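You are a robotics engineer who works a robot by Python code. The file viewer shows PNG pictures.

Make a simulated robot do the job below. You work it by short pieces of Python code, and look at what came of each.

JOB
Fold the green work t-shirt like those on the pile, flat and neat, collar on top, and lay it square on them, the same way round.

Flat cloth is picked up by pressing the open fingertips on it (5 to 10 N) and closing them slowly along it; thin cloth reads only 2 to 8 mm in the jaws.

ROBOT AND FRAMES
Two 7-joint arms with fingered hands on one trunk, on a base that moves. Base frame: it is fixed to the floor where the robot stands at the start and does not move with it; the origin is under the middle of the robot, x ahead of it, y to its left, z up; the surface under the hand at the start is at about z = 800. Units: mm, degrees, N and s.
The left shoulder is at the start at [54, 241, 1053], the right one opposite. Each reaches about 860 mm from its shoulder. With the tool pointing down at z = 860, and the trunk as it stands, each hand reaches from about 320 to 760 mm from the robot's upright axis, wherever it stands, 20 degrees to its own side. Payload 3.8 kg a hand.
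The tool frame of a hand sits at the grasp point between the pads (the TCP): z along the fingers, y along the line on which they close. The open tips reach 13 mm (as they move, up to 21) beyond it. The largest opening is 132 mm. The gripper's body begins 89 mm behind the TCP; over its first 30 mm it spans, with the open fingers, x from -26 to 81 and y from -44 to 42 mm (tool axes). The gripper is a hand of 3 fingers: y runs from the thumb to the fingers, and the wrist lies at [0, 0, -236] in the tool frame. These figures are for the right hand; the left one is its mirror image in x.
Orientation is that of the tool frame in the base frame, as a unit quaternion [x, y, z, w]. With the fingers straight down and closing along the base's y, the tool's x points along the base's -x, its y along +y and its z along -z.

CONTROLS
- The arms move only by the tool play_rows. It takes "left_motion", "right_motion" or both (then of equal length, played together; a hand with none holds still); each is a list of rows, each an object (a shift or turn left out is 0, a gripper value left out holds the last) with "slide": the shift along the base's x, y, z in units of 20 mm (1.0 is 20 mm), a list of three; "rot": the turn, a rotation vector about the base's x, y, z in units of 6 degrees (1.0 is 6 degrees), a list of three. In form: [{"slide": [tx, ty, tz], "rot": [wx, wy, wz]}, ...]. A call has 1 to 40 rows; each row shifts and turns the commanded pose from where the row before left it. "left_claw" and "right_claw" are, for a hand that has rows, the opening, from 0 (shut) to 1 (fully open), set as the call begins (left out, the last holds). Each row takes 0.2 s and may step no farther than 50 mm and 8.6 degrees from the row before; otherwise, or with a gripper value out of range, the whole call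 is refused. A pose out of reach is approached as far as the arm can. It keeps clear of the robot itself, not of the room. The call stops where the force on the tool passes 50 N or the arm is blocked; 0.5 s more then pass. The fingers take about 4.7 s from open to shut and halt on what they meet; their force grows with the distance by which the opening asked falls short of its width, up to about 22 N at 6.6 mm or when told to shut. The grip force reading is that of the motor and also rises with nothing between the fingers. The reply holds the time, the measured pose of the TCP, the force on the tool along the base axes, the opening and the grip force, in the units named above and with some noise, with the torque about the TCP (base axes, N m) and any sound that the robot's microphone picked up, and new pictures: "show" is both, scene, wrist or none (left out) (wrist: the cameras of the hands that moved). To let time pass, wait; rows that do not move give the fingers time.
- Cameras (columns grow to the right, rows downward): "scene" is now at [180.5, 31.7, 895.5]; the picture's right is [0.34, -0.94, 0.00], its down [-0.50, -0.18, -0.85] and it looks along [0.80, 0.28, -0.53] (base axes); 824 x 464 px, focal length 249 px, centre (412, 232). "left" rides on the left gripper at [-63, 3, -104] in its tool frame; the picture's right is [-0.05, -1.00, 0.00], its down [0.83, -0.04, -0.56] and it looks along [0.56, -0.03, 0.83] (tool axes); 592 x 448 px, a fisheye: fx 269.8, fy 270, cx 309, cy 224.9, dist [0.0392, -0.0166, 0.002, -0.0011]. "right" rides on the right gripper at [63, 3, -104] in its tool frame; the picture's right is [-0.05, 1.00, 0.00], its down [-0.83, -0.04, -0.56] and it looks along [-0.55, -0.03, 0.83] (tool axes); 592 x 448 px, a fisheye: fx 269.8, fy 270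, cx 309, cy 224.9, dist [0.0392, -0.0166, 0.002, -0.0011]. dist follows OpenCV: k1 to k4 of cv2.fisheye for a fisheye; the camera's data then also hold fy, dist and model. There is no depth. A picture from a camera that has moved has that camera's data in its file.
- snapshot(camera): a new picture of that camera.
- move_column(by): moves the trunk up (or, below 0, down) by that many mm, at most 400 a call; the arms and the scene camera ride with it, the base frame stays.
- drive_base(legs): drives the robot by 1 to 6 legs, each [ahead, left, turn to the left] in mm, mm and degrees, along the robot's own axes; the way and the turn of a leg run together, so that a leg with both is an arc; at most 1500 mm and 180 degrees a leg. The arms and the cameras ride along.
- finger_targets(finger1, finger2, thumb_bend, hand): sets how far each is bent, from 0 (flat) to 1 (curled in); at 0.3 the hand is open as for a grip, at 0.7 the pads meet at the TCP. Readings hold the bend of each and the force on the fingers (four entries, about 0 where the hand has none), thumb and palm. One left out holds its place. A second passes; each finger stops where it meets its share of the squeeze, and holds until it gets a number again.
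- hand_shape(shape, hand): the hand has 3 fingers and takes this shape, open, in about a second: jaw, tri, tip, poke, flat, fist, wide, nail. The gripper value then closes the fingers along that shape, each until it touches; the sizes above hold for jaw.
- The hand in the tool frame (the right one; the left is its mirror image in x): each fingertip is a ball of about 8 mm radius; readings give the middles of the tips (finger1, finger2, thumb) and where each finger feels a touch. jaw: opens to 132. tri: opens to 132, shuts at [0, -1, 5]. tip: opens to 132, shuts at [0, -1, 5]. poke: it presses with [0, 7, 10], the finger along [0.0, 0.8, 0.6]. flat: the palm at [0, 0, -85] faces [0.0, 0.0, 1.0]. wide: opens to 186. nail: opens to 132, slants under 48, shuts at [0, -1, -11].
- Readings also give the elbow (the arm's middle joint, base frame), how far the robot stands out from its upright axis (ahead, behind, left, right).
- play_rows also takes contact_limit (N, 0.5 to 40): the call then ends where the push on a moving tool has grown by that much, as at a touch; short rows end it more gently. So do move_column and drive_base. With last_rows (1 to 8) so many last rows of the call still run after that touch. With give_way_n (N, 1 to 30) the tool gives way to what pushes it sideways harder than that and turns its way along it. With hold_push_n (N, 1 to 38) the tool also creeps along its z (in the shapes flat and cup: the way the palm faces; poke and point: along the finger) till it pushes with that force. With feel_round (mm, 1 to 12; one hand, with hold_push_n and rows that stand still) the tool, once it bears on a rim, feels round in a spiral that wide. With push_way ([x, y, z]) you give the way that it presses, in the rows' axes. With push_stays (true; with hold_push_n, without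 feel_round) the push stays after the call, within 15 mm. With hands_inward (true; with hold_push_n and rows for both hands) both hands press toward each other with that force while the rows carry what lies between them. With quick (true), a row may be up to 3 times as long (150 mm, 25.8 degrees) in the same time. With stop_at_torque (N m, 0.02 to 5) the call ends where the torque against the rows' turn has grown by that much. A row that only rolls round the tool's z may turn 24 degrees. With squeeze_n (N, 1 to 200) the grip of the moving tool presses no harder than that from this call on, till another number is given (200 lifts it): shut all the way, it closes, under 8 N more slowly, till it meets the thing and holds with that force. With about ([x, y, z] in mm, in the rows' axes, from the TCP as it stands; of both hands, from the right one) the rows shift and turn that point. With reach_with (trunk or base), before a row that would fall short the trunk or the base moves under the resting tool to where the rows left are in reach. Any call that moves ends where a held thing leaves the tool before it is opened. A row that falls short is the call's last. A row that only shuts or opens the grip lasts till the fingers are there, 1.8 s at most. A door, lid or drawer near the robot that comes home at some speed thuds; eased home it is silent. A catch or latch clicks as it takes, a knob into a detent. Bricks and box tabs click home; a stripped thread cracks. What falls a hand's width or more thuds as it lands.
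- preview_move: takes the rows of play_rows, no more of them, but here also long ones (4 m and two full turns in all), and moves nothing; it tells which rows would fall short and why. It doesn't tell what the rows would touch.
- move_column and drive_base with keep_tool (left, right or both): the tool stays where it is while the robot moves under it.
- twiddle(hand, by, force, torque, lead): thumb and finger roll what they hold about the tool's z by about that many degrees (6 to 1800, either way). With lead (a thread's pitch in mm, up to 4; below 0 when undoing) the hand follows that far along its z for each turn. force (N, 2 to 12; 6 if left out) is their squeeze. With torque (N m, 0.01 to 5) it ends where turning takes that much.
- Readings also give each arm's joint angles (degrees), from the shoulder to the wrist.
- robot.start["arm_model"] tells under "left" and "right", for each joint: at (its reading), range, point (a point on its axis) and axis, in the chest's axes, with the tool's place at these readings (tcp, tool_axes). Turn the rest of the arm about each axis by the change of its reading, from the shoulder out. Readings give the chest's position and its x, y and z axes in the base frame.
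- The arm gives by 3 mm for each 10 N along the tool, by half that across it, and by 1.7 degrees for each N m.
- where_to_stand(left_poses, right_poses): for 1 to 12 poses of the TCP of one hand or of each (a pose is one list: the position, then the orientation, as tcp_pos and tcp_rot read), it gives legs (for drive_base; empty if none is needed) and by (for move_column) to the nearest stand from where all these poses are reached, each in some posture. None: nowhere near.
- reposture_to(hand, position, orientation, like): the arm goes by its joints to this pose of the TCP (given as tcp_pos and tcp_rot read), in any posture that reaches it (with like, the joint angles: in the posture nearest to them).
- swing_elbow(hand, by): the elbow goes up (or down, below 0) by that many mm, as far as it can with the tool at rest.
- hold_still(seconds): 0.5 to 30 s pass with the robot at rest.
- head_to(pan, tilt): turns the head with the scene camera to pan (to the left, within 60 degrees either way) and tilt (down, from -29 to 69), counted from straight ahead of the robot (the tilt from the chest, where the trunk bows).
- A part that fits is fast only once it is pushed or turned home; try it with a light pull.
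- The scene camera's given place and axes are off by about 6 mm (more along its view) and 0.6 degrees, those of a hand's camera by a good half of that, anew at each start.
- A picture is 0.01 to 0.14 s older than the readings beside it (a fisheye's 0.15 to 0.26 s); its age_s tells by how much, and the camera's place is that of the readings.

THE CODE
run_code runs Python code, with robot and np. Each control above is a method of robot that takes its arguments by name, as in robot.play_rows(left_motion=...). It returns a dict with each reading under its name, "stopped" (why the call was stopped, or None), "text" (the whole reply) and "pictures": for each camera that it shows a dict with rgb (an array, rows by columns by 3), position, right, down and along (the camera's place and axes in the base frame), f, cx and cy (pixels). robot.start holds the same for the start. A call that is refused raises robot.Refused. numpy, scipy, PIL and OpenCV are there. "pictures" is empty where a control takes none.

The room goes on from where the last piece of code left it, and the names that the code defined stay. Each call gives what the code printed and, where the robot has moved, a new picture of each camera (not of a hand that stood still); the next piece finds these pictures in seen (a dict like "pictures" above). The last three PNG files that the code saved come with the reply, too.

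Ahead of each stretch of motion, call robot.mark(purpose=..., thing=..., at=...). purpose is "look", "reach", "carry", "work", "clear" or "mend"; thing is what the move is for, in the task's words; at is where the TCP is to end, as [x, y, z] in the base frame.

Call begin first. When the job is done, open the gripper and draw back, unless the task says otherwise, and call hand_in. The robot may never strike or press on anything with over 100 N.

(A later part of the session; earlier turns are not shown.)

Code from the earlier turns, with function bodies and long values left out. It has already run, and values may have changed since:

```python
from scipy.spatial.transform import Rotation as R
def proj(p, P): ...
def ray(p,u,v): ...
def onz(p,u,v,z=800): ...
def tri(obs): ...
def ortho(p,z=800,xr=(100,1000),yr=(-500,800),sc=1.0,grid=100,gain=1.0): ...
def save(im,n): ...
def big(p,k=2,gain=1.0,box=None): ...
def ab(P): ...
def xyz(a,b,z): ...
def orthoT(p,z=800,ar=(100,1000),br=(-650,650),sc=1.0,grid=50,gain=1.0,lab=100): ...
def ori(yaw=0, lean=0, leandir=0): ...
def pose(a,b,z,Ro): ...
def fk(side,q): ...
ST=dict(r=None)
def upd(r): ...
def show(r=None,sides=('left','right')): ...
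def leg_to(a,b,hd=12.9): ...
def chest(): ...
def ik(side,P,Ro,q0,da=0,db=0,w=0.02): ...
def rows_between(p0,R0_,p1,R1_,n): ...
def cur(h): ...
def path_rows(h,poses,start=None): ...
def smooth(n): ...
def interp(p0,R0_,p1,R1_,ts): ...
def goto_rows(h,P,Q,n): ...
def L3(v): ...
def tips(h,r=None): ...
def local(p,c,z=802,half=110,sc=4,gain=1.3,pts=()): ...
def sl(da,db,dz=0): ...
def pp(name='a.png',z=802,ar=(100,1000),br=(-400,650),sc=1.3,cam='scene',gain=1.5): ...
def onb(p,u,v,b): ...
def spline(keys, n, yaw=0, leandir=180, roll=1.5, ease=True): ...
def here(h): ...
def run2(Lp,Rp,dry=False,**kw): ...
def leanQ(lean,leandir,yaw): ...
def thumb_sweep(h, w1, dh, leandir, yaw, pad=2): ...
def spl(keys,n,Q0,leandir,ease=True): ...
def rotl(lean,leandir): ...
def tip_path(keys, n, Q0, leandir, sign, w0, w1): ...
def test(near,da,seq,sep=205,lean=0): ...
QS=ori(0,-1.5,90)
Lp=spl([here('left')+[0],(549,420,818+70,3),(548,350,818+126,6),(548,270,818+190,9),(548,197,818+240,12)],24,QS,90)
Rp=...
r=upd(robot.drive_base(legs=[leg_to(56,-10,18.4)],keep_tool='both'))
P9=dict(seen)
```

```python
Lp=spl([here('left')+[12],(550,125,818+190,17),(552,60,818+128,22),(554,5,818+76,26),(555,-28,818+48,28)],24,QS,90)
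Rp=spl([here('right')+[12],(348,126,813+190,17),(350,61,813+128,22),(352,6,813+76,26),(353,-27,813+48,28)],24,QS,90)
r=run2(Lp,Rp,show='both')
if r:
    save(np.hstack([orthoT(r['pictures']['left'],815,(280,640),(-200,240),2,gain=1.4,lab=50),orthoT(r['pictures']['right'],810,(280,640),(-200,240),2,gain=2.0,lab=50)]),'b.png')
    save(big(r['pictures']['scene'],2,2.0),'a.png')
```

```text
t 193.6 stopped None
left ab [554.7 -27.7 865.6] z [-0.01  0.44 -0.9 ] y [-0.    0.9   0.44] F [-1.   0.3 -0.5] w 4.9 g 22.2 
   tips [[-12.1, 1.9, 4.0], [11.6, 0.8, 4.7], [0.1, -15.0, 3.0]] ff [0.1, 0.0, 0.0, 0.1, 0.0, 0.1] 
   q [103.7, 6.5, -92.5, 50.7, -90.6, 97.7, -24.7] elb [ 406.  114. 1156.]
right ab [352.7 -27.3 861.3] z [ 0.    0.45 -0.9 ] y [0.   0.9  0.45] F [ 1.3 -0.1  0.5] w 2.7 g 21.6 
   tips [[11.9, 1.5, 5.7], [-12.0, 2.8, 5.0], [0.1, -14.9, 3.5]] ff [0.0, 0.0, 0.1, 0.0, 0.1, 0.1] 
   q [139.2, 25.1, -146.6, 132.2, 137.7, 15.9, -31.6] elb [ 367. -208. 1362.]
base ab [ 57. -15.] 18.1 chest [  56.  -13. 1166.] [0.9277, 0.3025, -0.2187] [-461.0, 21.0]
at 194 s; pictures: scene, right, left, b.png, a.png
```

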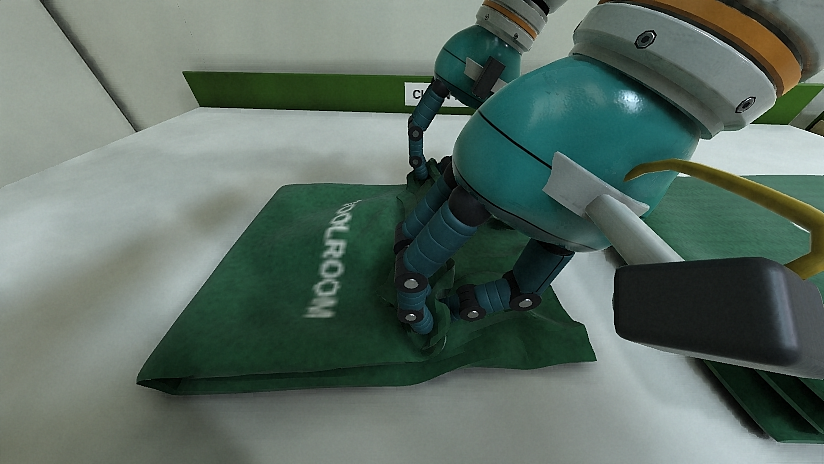

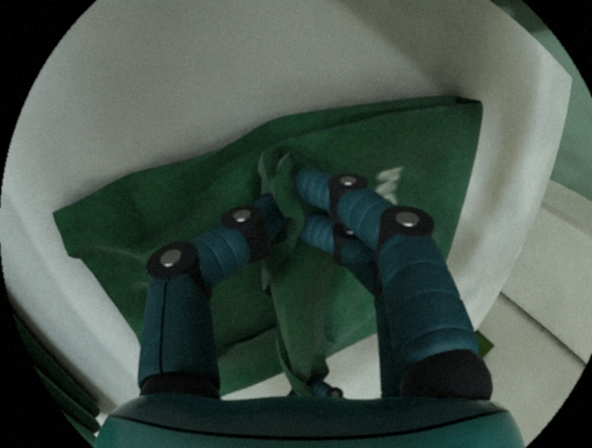

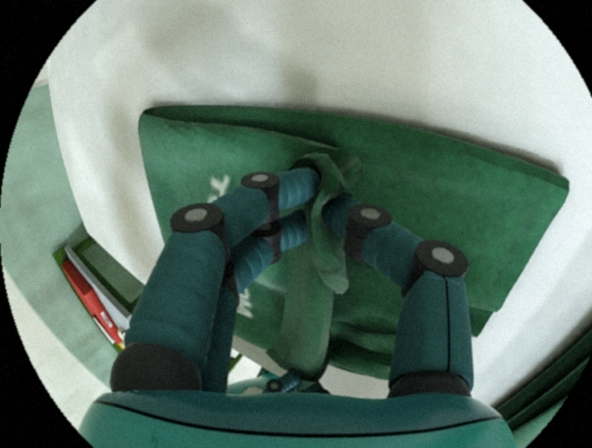

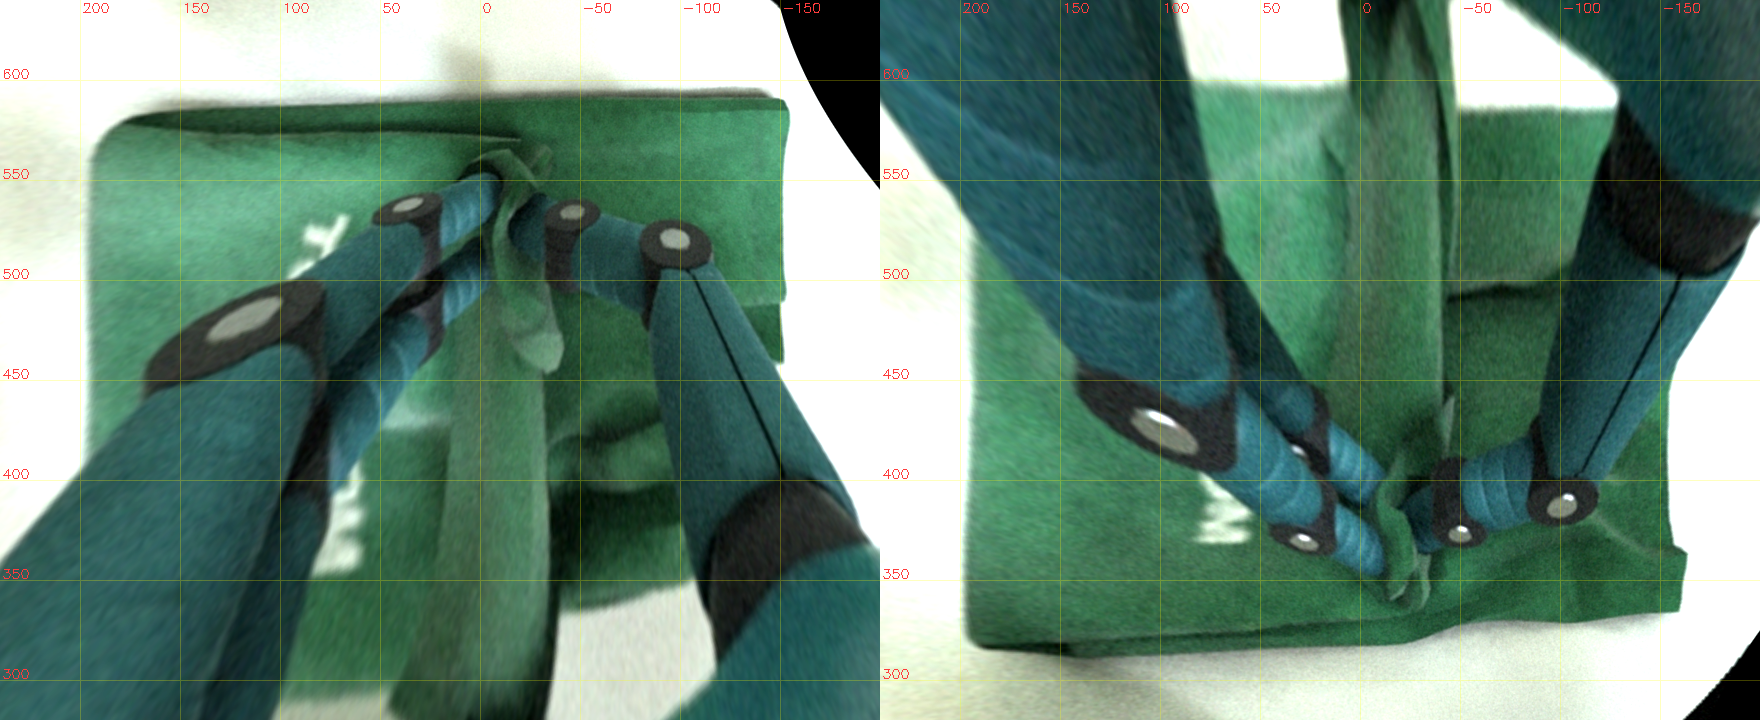

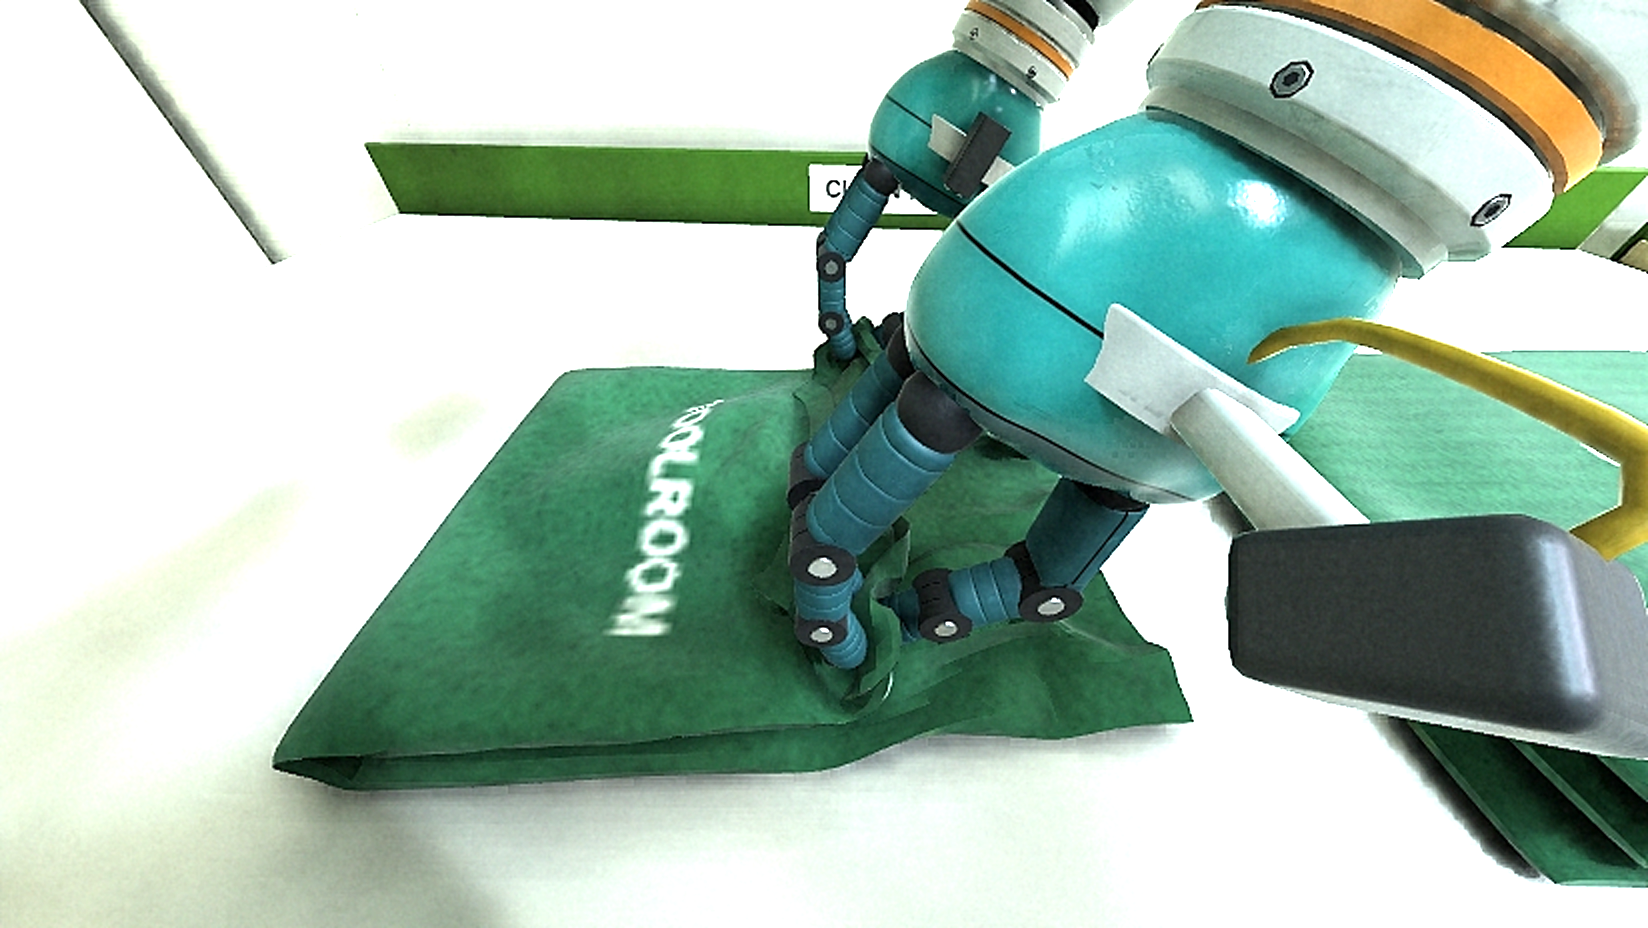

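```python
Lp=spl([here('left')+[28],(556,-48,818+42,26),(557,-65,818+37,24)],8,QS,90)
Rp=spl([here('right')+[28],(354,-47,813+43,26),(355,-64,813+40,24)],8,QS,90)
r=run2(Lp,Rp,show='both')
P10=r['pictures']
TL=tips('left');TR=tips('right')
fl=ab((TL[0]+TL[1])/2); fr=ab((TR[0]+TR[1])/2);print(fl,fr)
save(np.hstack([orthoT(P10['left'],820,(280,640),(-200,240),2,gain=1.4,lab=50),orthoT(P10['right'],815,(280,640),(-200,240),2,gain=2.0,lab=50)]),'b.png')
save(np.hstack([big(P10['left'],3,1.5,(200,110,480,400)),big(P10['right'],3,2.2,(170,110,450,400))]),'c.png')
```

```text
t 196.0 stopped None
left ab [557.5 -65.7 855.5] z [ 0.01  0.39 -0.92] y [0.   0.92 0.39] F [-1.   0.3 -0.2] w 4.9 g 22.3 
   tips [[-12.1, 1.9, 4.0], [11.6, 0.8, 4.7], [0.1, -15.0, 3.0]] ff [0.1, 0.0, 0.0, 0.0, 0.0, 0.0] 
   q [103.1, -0.4, -91.4, 40.2, -90.8, 94.8, -28.6] elb [ 389.   80. 1145.]
right ab [355.  -63.6 852.8] z [-0.    0.38 -0.92] y [-0.    0.92  0.38] F [ 1.5 -0.1  0.8] w 2.7 g 21.8 
   tips [[11.9, 1.5, 5.7], [-12.0, 2.8, 5.0], [0.1, -14.9, 3.5]] ff [0.1, 0.0, 0.1, 0.1, 0.0, 0.0] 
   q [135.7, 31.5, -146.6, 133.0, 159.5, 10.5, -59.4] elb [ 374. -248. 1355.]
base ab [ 57. -15.] 18.1 chest [  54.  -13. 1167.] [0.9287, 0.3028, -0.2139] [-461.0, 21.0]
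[557.73293422 -62.79462878 852.01107239] [355.00671864 -59.56806879 848.67641127]
at 196 s; pictures: scene, right, left, b.png, c.png
```

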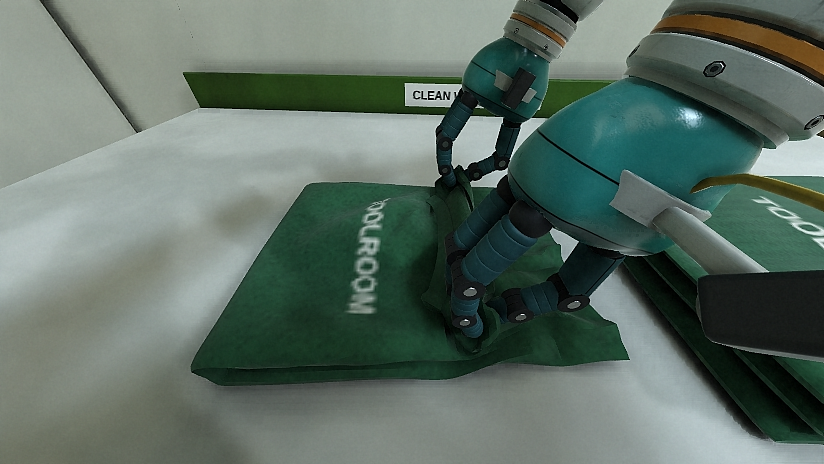

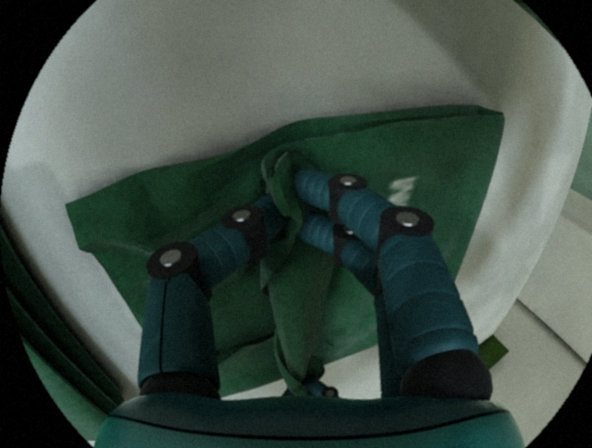

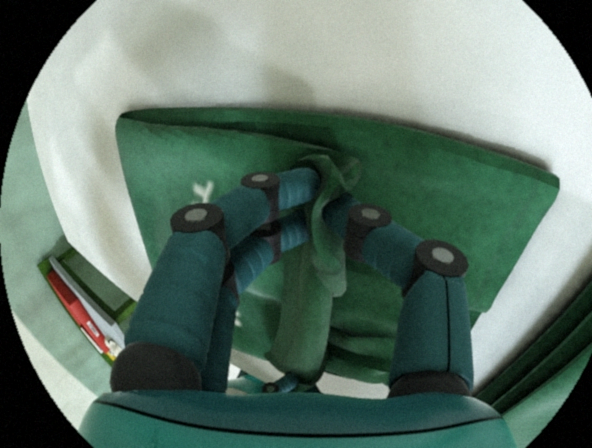

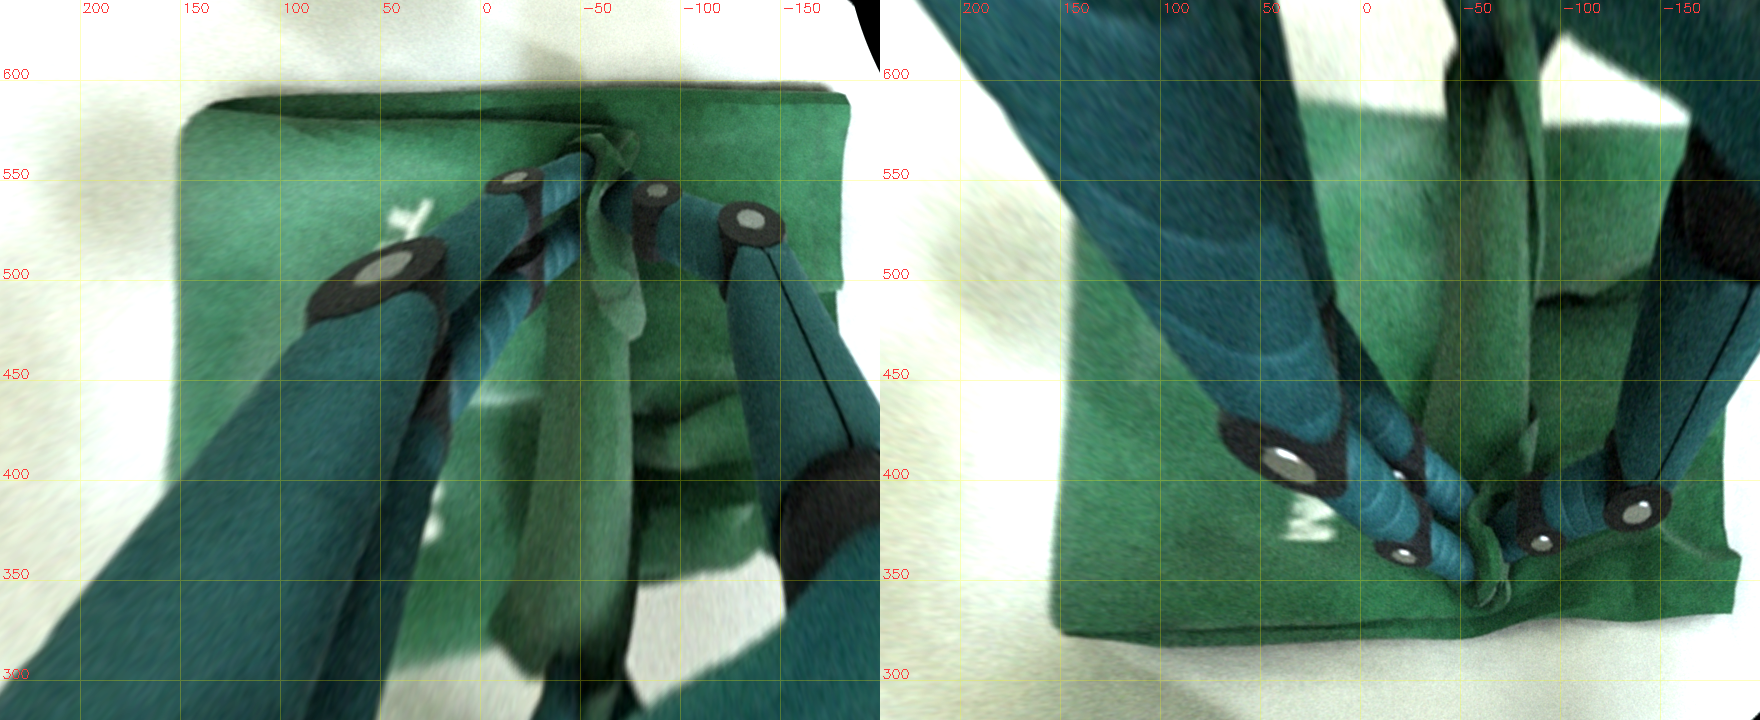

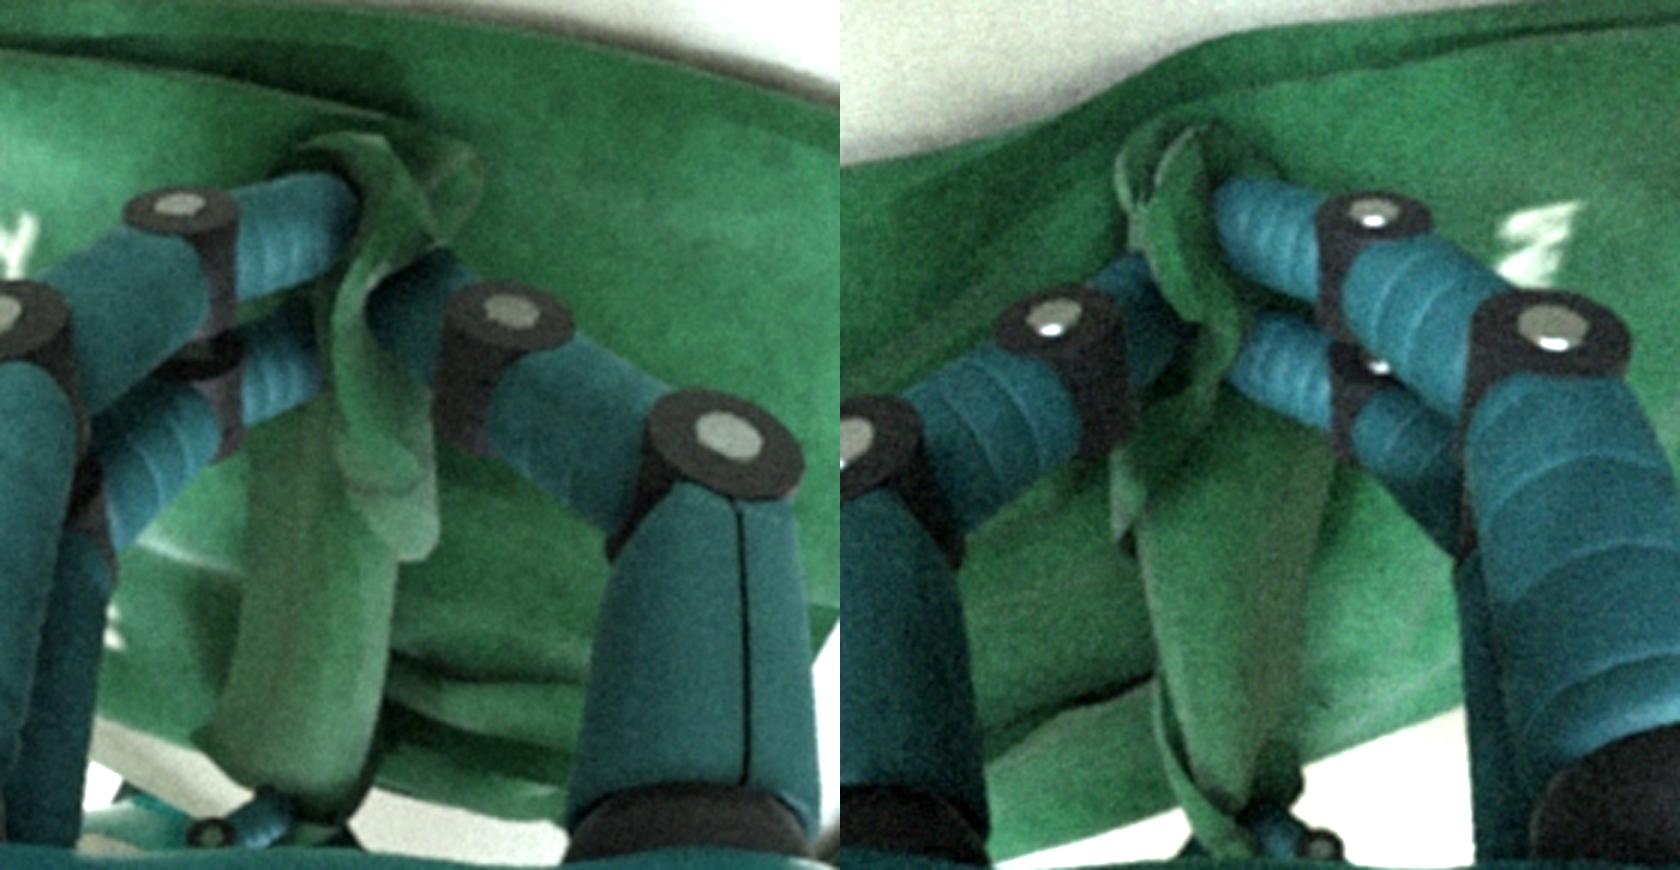

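```python
show()
```

```text
t 196.0 stopped None
left ab [557.5 -65.7 855.5] z [ 0.01  0.39 -0.92] y [0.   0.92 0.39] F [-1.   0.3 -0.2] w 4.9 g 22.3 
   tips [[-12.1, 1.9, 4.0], [11.6, 0.8, 4.7], [0.1, -15.0, 3.0]] ff [0.1, 0.0, 0.0, 0.0, 0.0, 0.0] 
   q [103.1, -0.4, -91.4, 40.2, -90.8, 94.8, -28.6] elb [ 389.   80. 1145.]
right ab [355.  -63.6 852.8] z [-0.    0.38 -0.92] y [-0.    0.92  0.38] F [ 1.5 -0.1  0.8] w 2.7 g 21.8 
   tips [[11.9, 1.5, 5.7], [-12.0, 2.8, 5.0], [0.1, -14.9, 3.5]] ff [0.1, 0.0, 0.1, 0.1, 0.0, 0.0] 
   q [135.7, 31.5, -146.6, 133.0, 159.5, 10.5, -59.4] elb [ 374. -248. 1355.]
base ab [ 57. -15.] 18.1 chest [  54.  -13. 1167.] [0.9287, 0.3028, -0.2139] [-461.0, 21.0]
at 196 s; pictures: none, as the robot has not moved
```

```python
S={c:robot.snapshot(camera=c)['pictures'][c] for c in ['scene','left','right']}
save(big(S['scene'],2,1.4),'a.png')
save(np.hstack([big(S['left'],1.5,1.3),big(S['right'],1.5,1.3)]),'b.png')
pp('c.png',z=820,ar=(180,700),br=(-650,250),sc=1.7,cam=S['scene'])
print(ST['r'].keys())
```

```text
dict_keys(['stopped', 'text', 't', 'left_tcp_pos', 'left_tcp_rot', 'left_ft_force', 'left_torque', 'left_grip_width', 'left_gripper_force', 'left_shape', 'left_bend', 'left_finger forces', 'left_fingertips', 'left_joint angles', 'left_elbow', 'right_tcp_pos', 'right_tcp_rot', 'right_ft_force', 'right_torque', 'right_grip_width', 'right_gripper_force', 'right_shape', 'right_bend', 'right_finger forces', 'right_fingertips', 'right_joint angles', 'right_elbow', "left joints allow a turn about the tool's z of", "right joints allow a turn about the tool's z of", 'trunk travel left (down, up)', 'robot x, y, heading', 'stands out', 'chest position', 'chest axes', 'head pan, tilt', 'pictures'])
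at 198 s; pictures: a.png, b.png, c.png
```

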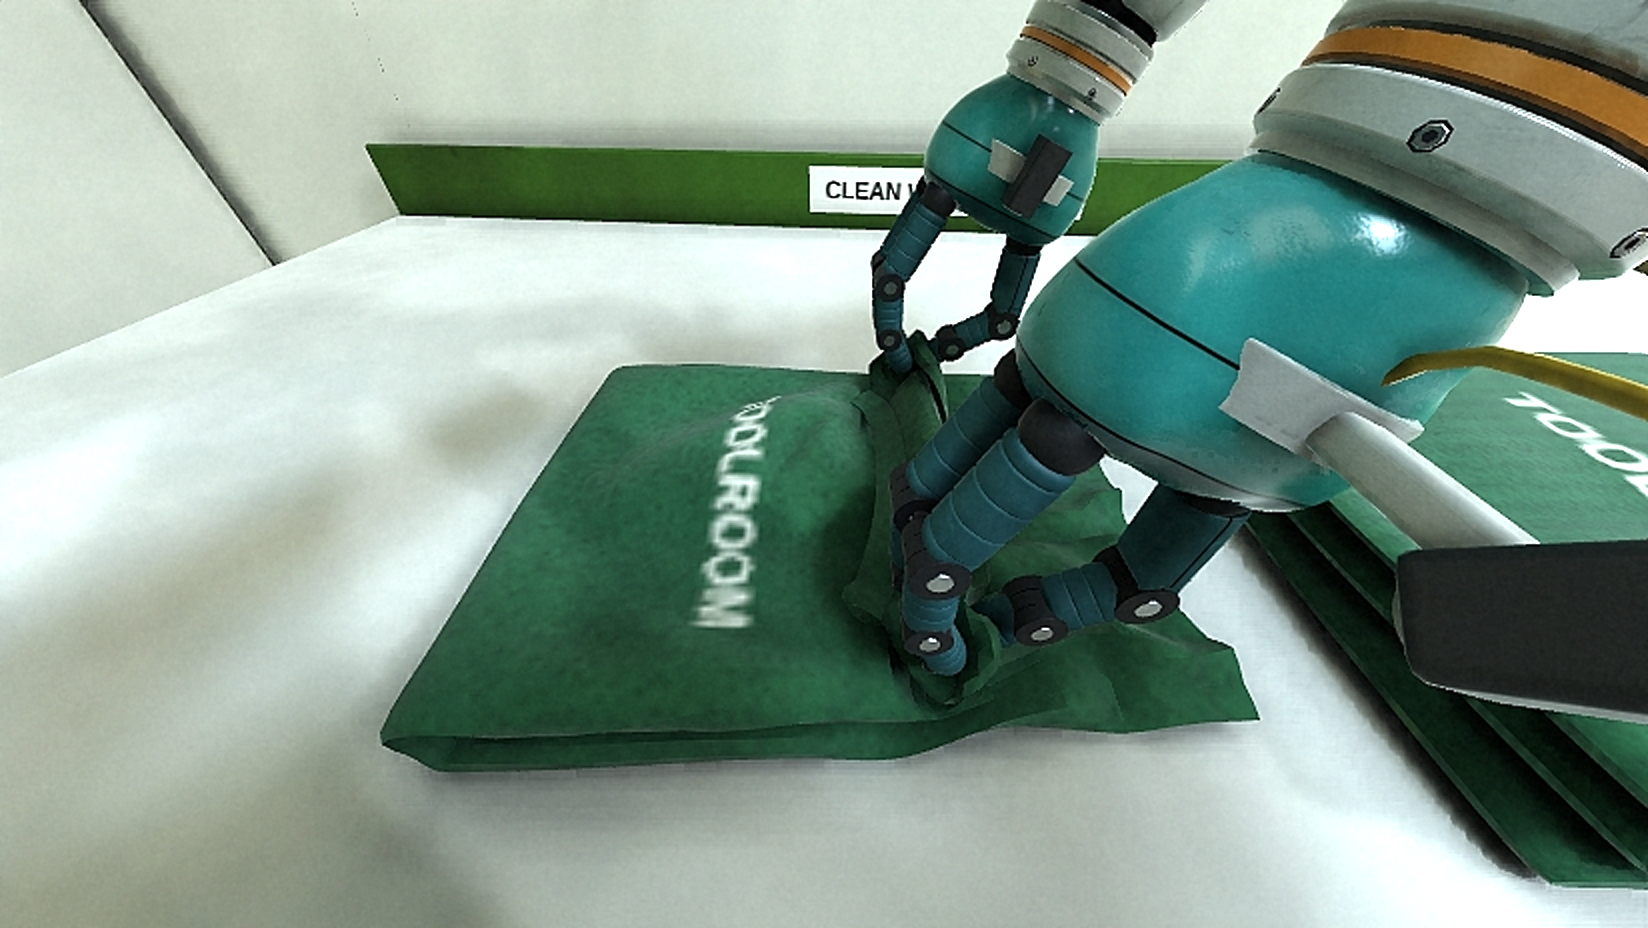

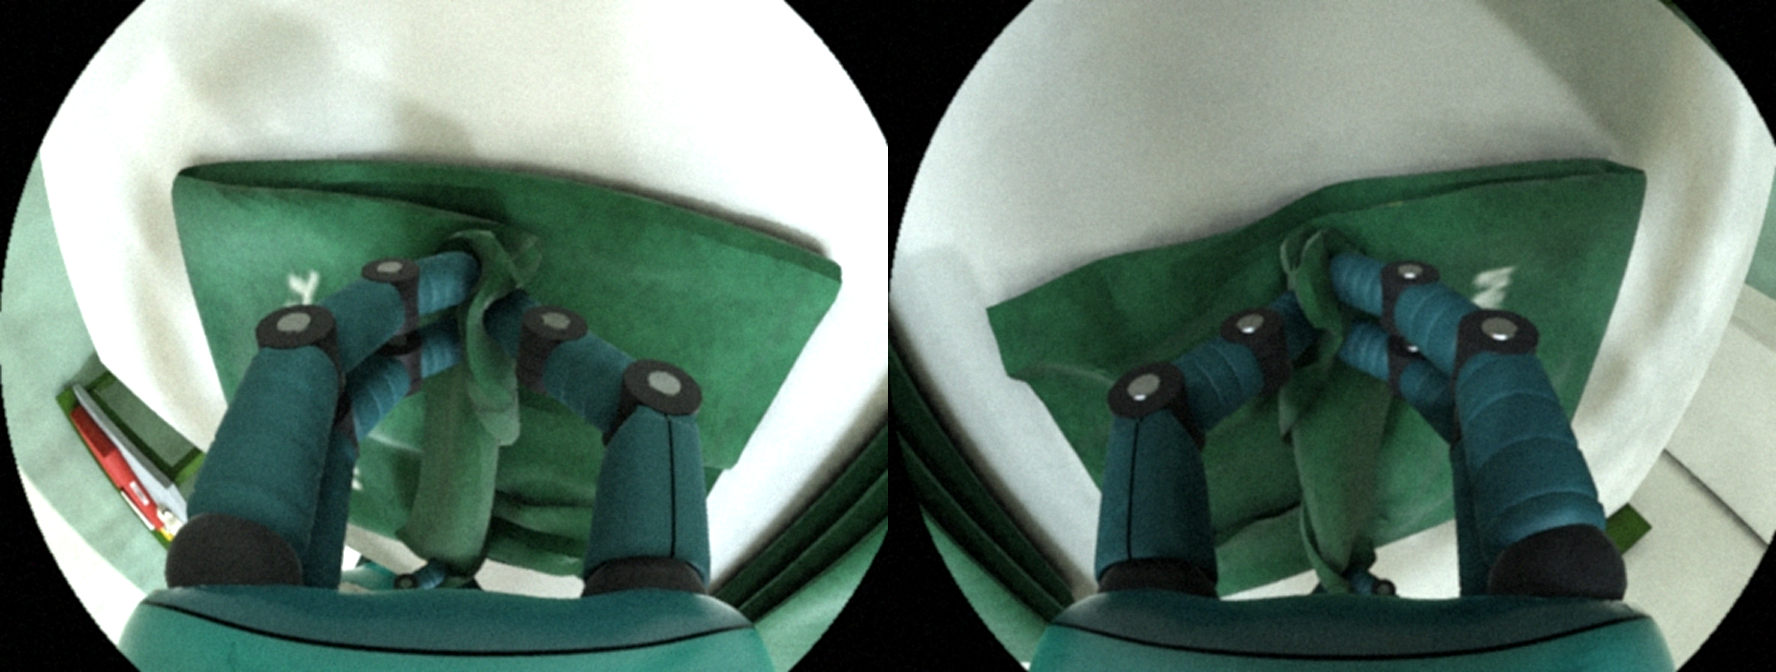

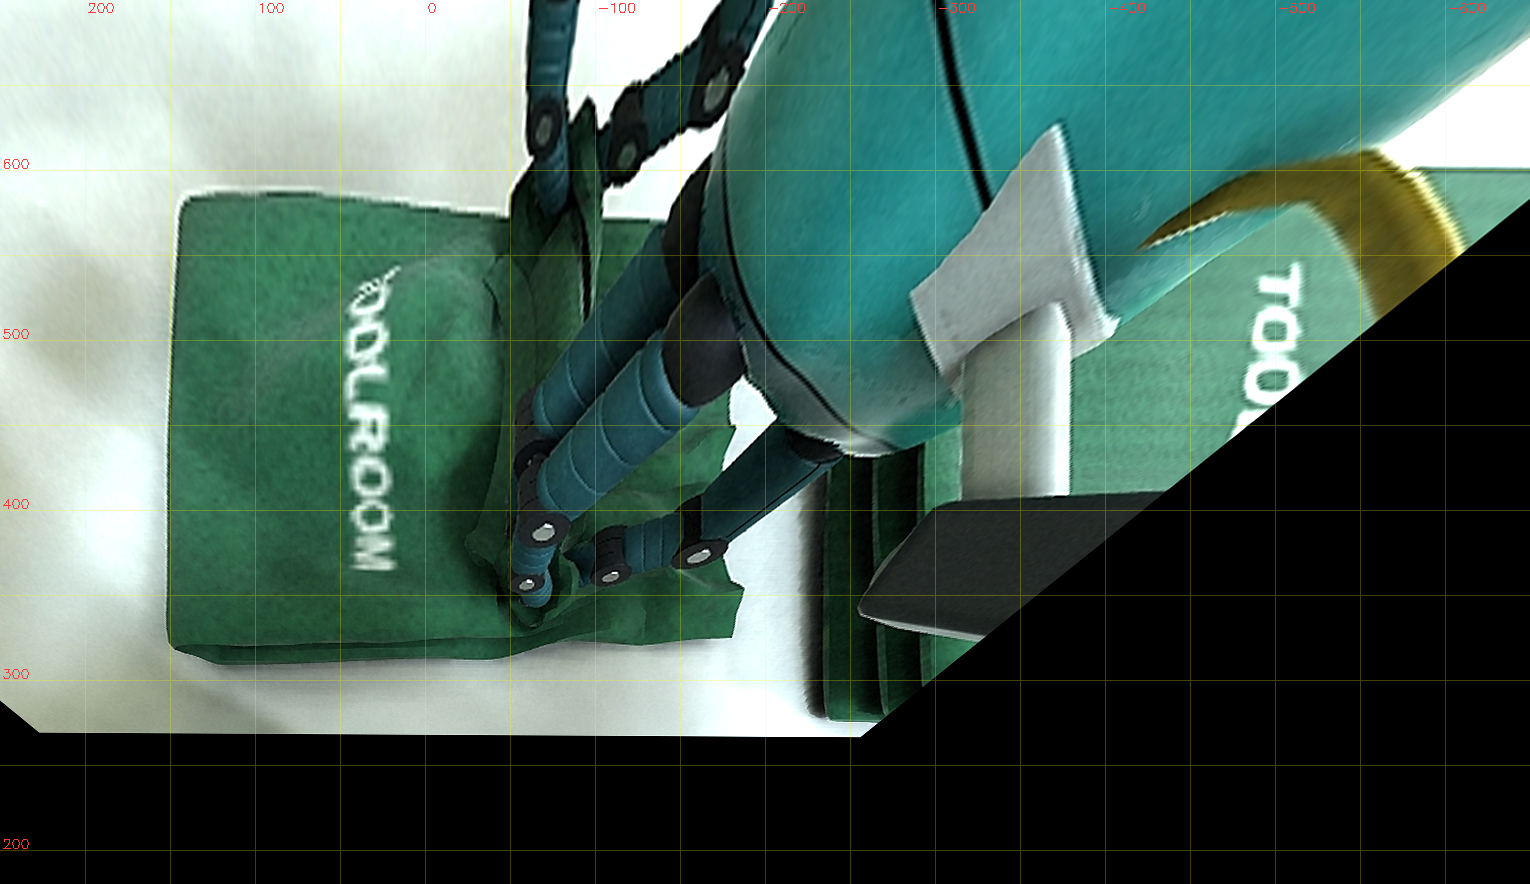

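```python
robot.mark(purpose="work",thing="green t-shirt: let go of the shoulders and lay the collar end flat",at=L3(xyz(355,-80,846)))
Lp=tip_path([(557.7,-62.8,852,24),(557.7,-55,845,10),(557.7,-48,839,-8)],9,QS,90,+1,5,48)
Rp=tip_path([(355,-59.6,848.7,24),(355,-52,844,10),(355,-46,840,-8)],9,QS,90,+1,3,48)
for P,Q in Lp: print(ab(P).round(1),end=' ')
print()
r=run2(Lp,Rp,left_claw=48/132,right_claw=48/132,show='both')
if r:
    for h in ['left','right']: print(h,[ab(t).round(1) for t in tips(h)])
    P=r['pictures']
    save(big(P['scene'],2,1.4),'a.png')
    save(np.hstack([big(P['left'],1.5,1.3),big(P['right'],1.5,1.3)]),'b.png')
```

```text
[557.7 -75.5 850.5] [557.7 -76.4 848.8] [557.7 -77.3 847.6] [557.7 -78.4 846.7] [557.7 -79.4 846.4] [557.7 -80.4 846.5] [557.7 -81.3 847.1] [557.7 -81.2 848.1] [557.7 -79.  849.3] 
right hand would fall short: row 1, 5, 6, 7 (row 1: joint 3, 5 at its end (1 is at the shoulder); short by 6.0 mm and 1.0 degrees; another posture of the arm reaches the last pose; with reach_with the robot looks for a place from which the rows are in reach)
left fingertips at the last pose, as now bent (base frame): [[565.0, 106.0, 845.0], [543.0, 98.0, 844.0], [559.0, 87.0, 849.0]]
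right fingertips at the last pose, as now bent (base frame): [[350.0, 36.0, 844.0], [372.0, 45.0, 846.0], [367.0, 24.0, 850.0]]
at 198 s; pictures: scene
```

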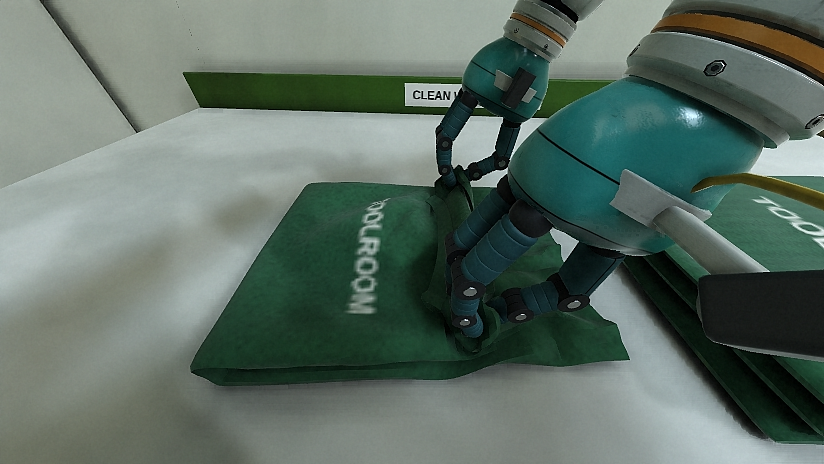

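```python
for j in robot.start['arm_model']['right']['joints'] if 'joints' in robot.start['arm_model']['right'] else []: print(j['range'],end=' ')
print(list(robot.start['arm_model']['right'].keys()))
def tip_path2(keys,n,Q0,leandir,y0,y1,extra=None):
    out=[]
    for k,(P,Q) in enumerate(spl(keys,n,Q0,leandir,ease=False)):
        s=(k+1)/n
        if extra is not None: Q=R.from_rotvec(np.array(extra)*s)*Q
        y=y0+(y1-y0)*s
        out.append((P-Q.apply([0,y,5.0]),Q))
    return out
def prev(Lp,Rp):
    a={}
    if Lp is not None: a['left_motion']=path_rows('left',Lp)
    if Rp is not None: a['right_motion']=path_rows('right',Rp)
    return robot.preview_move(**a)['text'].split('\n')[0][:220]
for name,ex in [('none',None),('lean-a 6',rotl(6,180).as_rotvec()),('lean+a 6',rotl(6,0).as_rotvec()),('yaw+8',[0,0,np.radians(8)]),('yaw-8',[0,0,-np.radians(8)])]:
    Rp=tip_path2([(355,-59.6,848.7,24),(355,-52,844,10),(355,-46,840,-8)],11,QS,90,2,32.3,ex)
    print(name,prev(None,Rp))
    Rp2=Rp+[(Rp[-1][0]+xyz(0,-10*k,0),Rp[-1][1]) for k in range(1,9)]
    print('   +plow',prev(None,Rp2))
```

```text
['at', 'range', 'point', 'axis', 'slides', 'tcp', 'tool_axes']
none right hand would fall short: row 9, 10, 11 (row 9: joint 3, 5 at its end (1 is at the shoulder); short by 2.0 mm and 3.0 degrees; another posture of the arm reaches the last pose; with reach_with the robot looks for a pl
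   +plow right hand would fall short: row 9, 10, 11, 12, 13, 14, 15, 16, 17, 18, 19 (row 9: joint 3, 5 at its end (1 is at the shoulder); short by 2.0 mm and 3.0 degrees; another posture of the arm reaches the last pose; with rea
lean-a 6 every row is in reach
   +plow every row is in reach
lean+a 6 right hand would fall short: row 2, 6, 7, 8, 9, 10, 11 (row 2: joint 3, 5 at its end (1 is at the shoulder); short by 3.0 mm and 3.0 degrees; another posture of the arm reaches the last pose; with reach_with the robot lo
   +plow right hand would fall short: row 2, 6, 7, 8, 9, 10, 11, 12, 13, 14, 15, 16, 17, 18, 19 (row 2: joint 3, 5 at its end (1 is at the shoulder); short by 3.0 mm and 3.0 degrees; another posture of the arm reaches the last po
yaw+8 right hand would fall short: row 8, 9, 10 (row 8: joint 3, 5 at its end (1 is at the shoulder); short by 2.0 mm and 3.0 degrees; another posture of the arm reaches the last pose; with reach_with the robot looks for a pla
   +plow right hand would fall short: row 8, 9, 10, 12, 13, 14, 15, 16, 17, 18, 19 (row 8: joint 3, 5 at its end (1 is at the shoulder); short by 2.0 mm and 3.0 degrees; another posture of the arm reaches the last pose; with reac
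yaw-8 right hand would fall short: row 8, 9, 10 (row 8: joint 3, 5 at its end (1 is at the shoulder); short by 2.0 mm and 3.0 degrees; another posture of the arm reaches the last pose; with reach_with the robot looks for a pla
   +plow right hand would fall short: row 8, 9, 10, 12, 13, 14, 15, 16, 17, 18, 19 (row 8: joint 3, 5 at its end (1 is at the shoulder); short by 2.0 mm and 3.0 degrees; another posture of the arm reaches the last pose; with reac
at 198 s; pictures: scene
```

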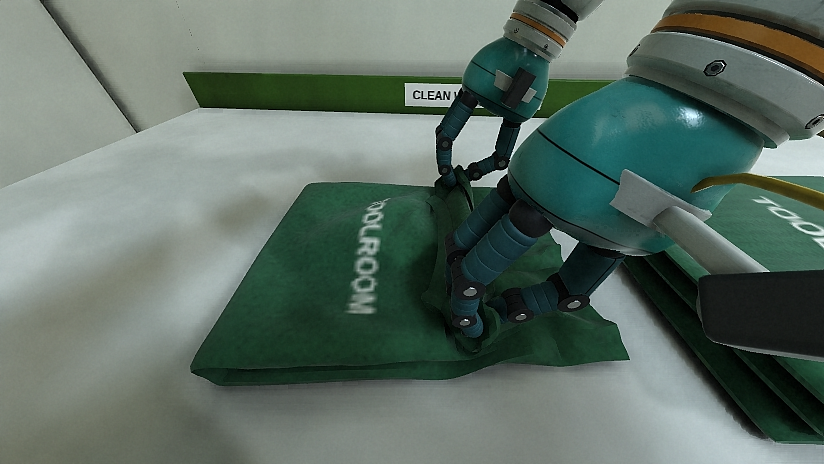

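```python
Lp=tip_path2([(557.7,-62.8,852,24),(557.7,-55,845,10),(557.7,-48,839,-8)],11,QS,90,1.5,32.3)
Rp=tip_path2([(355,-59.6,848.7,24),(355,-52,844,10),(355,-46,840,-8)],11,QS,90,2,32.3,rotl(6,180).as_rotvec())
r=run2(Lp,Rp,left_claw=48/132,right_claw=48/132,show='both')
if r:
    for h in ['left','right']: print(h,[ab(t).round(1) for t in tips(h)])
    P=r['pictures']
    save(big(P['scene'],2,1.4),'a.png')
    save(np.hstack([big(P['left'],1.5,1.3),big(P['right'],1.5,1.3)]),'b.png')
```

```text
t 200.4 stopped None
left ab [558.3 -78.  849.5] z [-0.   -0.17 -0.99] y [-0.    0.99 -0.17] F [ 0.1 -0.  -0.1] w 47.9 g 0.0 
   tips [[-11.6, 31.2, 5.0], [12.5, 31.8, 4.4], [0.0, -33.2, 3.2]] ff [0.0, 0.0, 0.0, 0.0, 0.1, 0.0] 
   q [93.8, 23.9, -80.5, 72.1, -90.1, 71.1, -23.0] elb [ 421.  221. 1136.]
right ab [356.6 -74.6 851.7] z [-0.09 -0.12 -0.99] y [-0.01  0.99 -0.12] F [ 0.6 -0.1  1. ] w 48.6 g 0.1 
   tips [[11.7, 32.0, 4.9], [-12.2, 31.7, 5.6], [0.1, -33.1, 4.0]] ff [0.0, 0.1, 0.0, 0.1, 0.0, 0.1] 
   q [142.4, 15.6, -138.9, 119.3, 133.1, -24.9, -13.8] elb [ 350. -149. 1365.]
base ab [ 57. -15.] 18.1 chest [  55.  -13. 1167.] [0.9286, 0.3027, -0.2148] [-461.0, 21.0]
left [array([569.9, -48.1, 839.3]), array([545.8, -47.4, 839.8]), array([ 558.4, -111.3,  852. ])]
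right [array([344.1, -43.4, 844.1]), array([367.8, -43.8, 841.2]), array([ 356.5, -107.9,  851.7])]
at 200 s; pictures: scene, right, left, a.png, b.png
```

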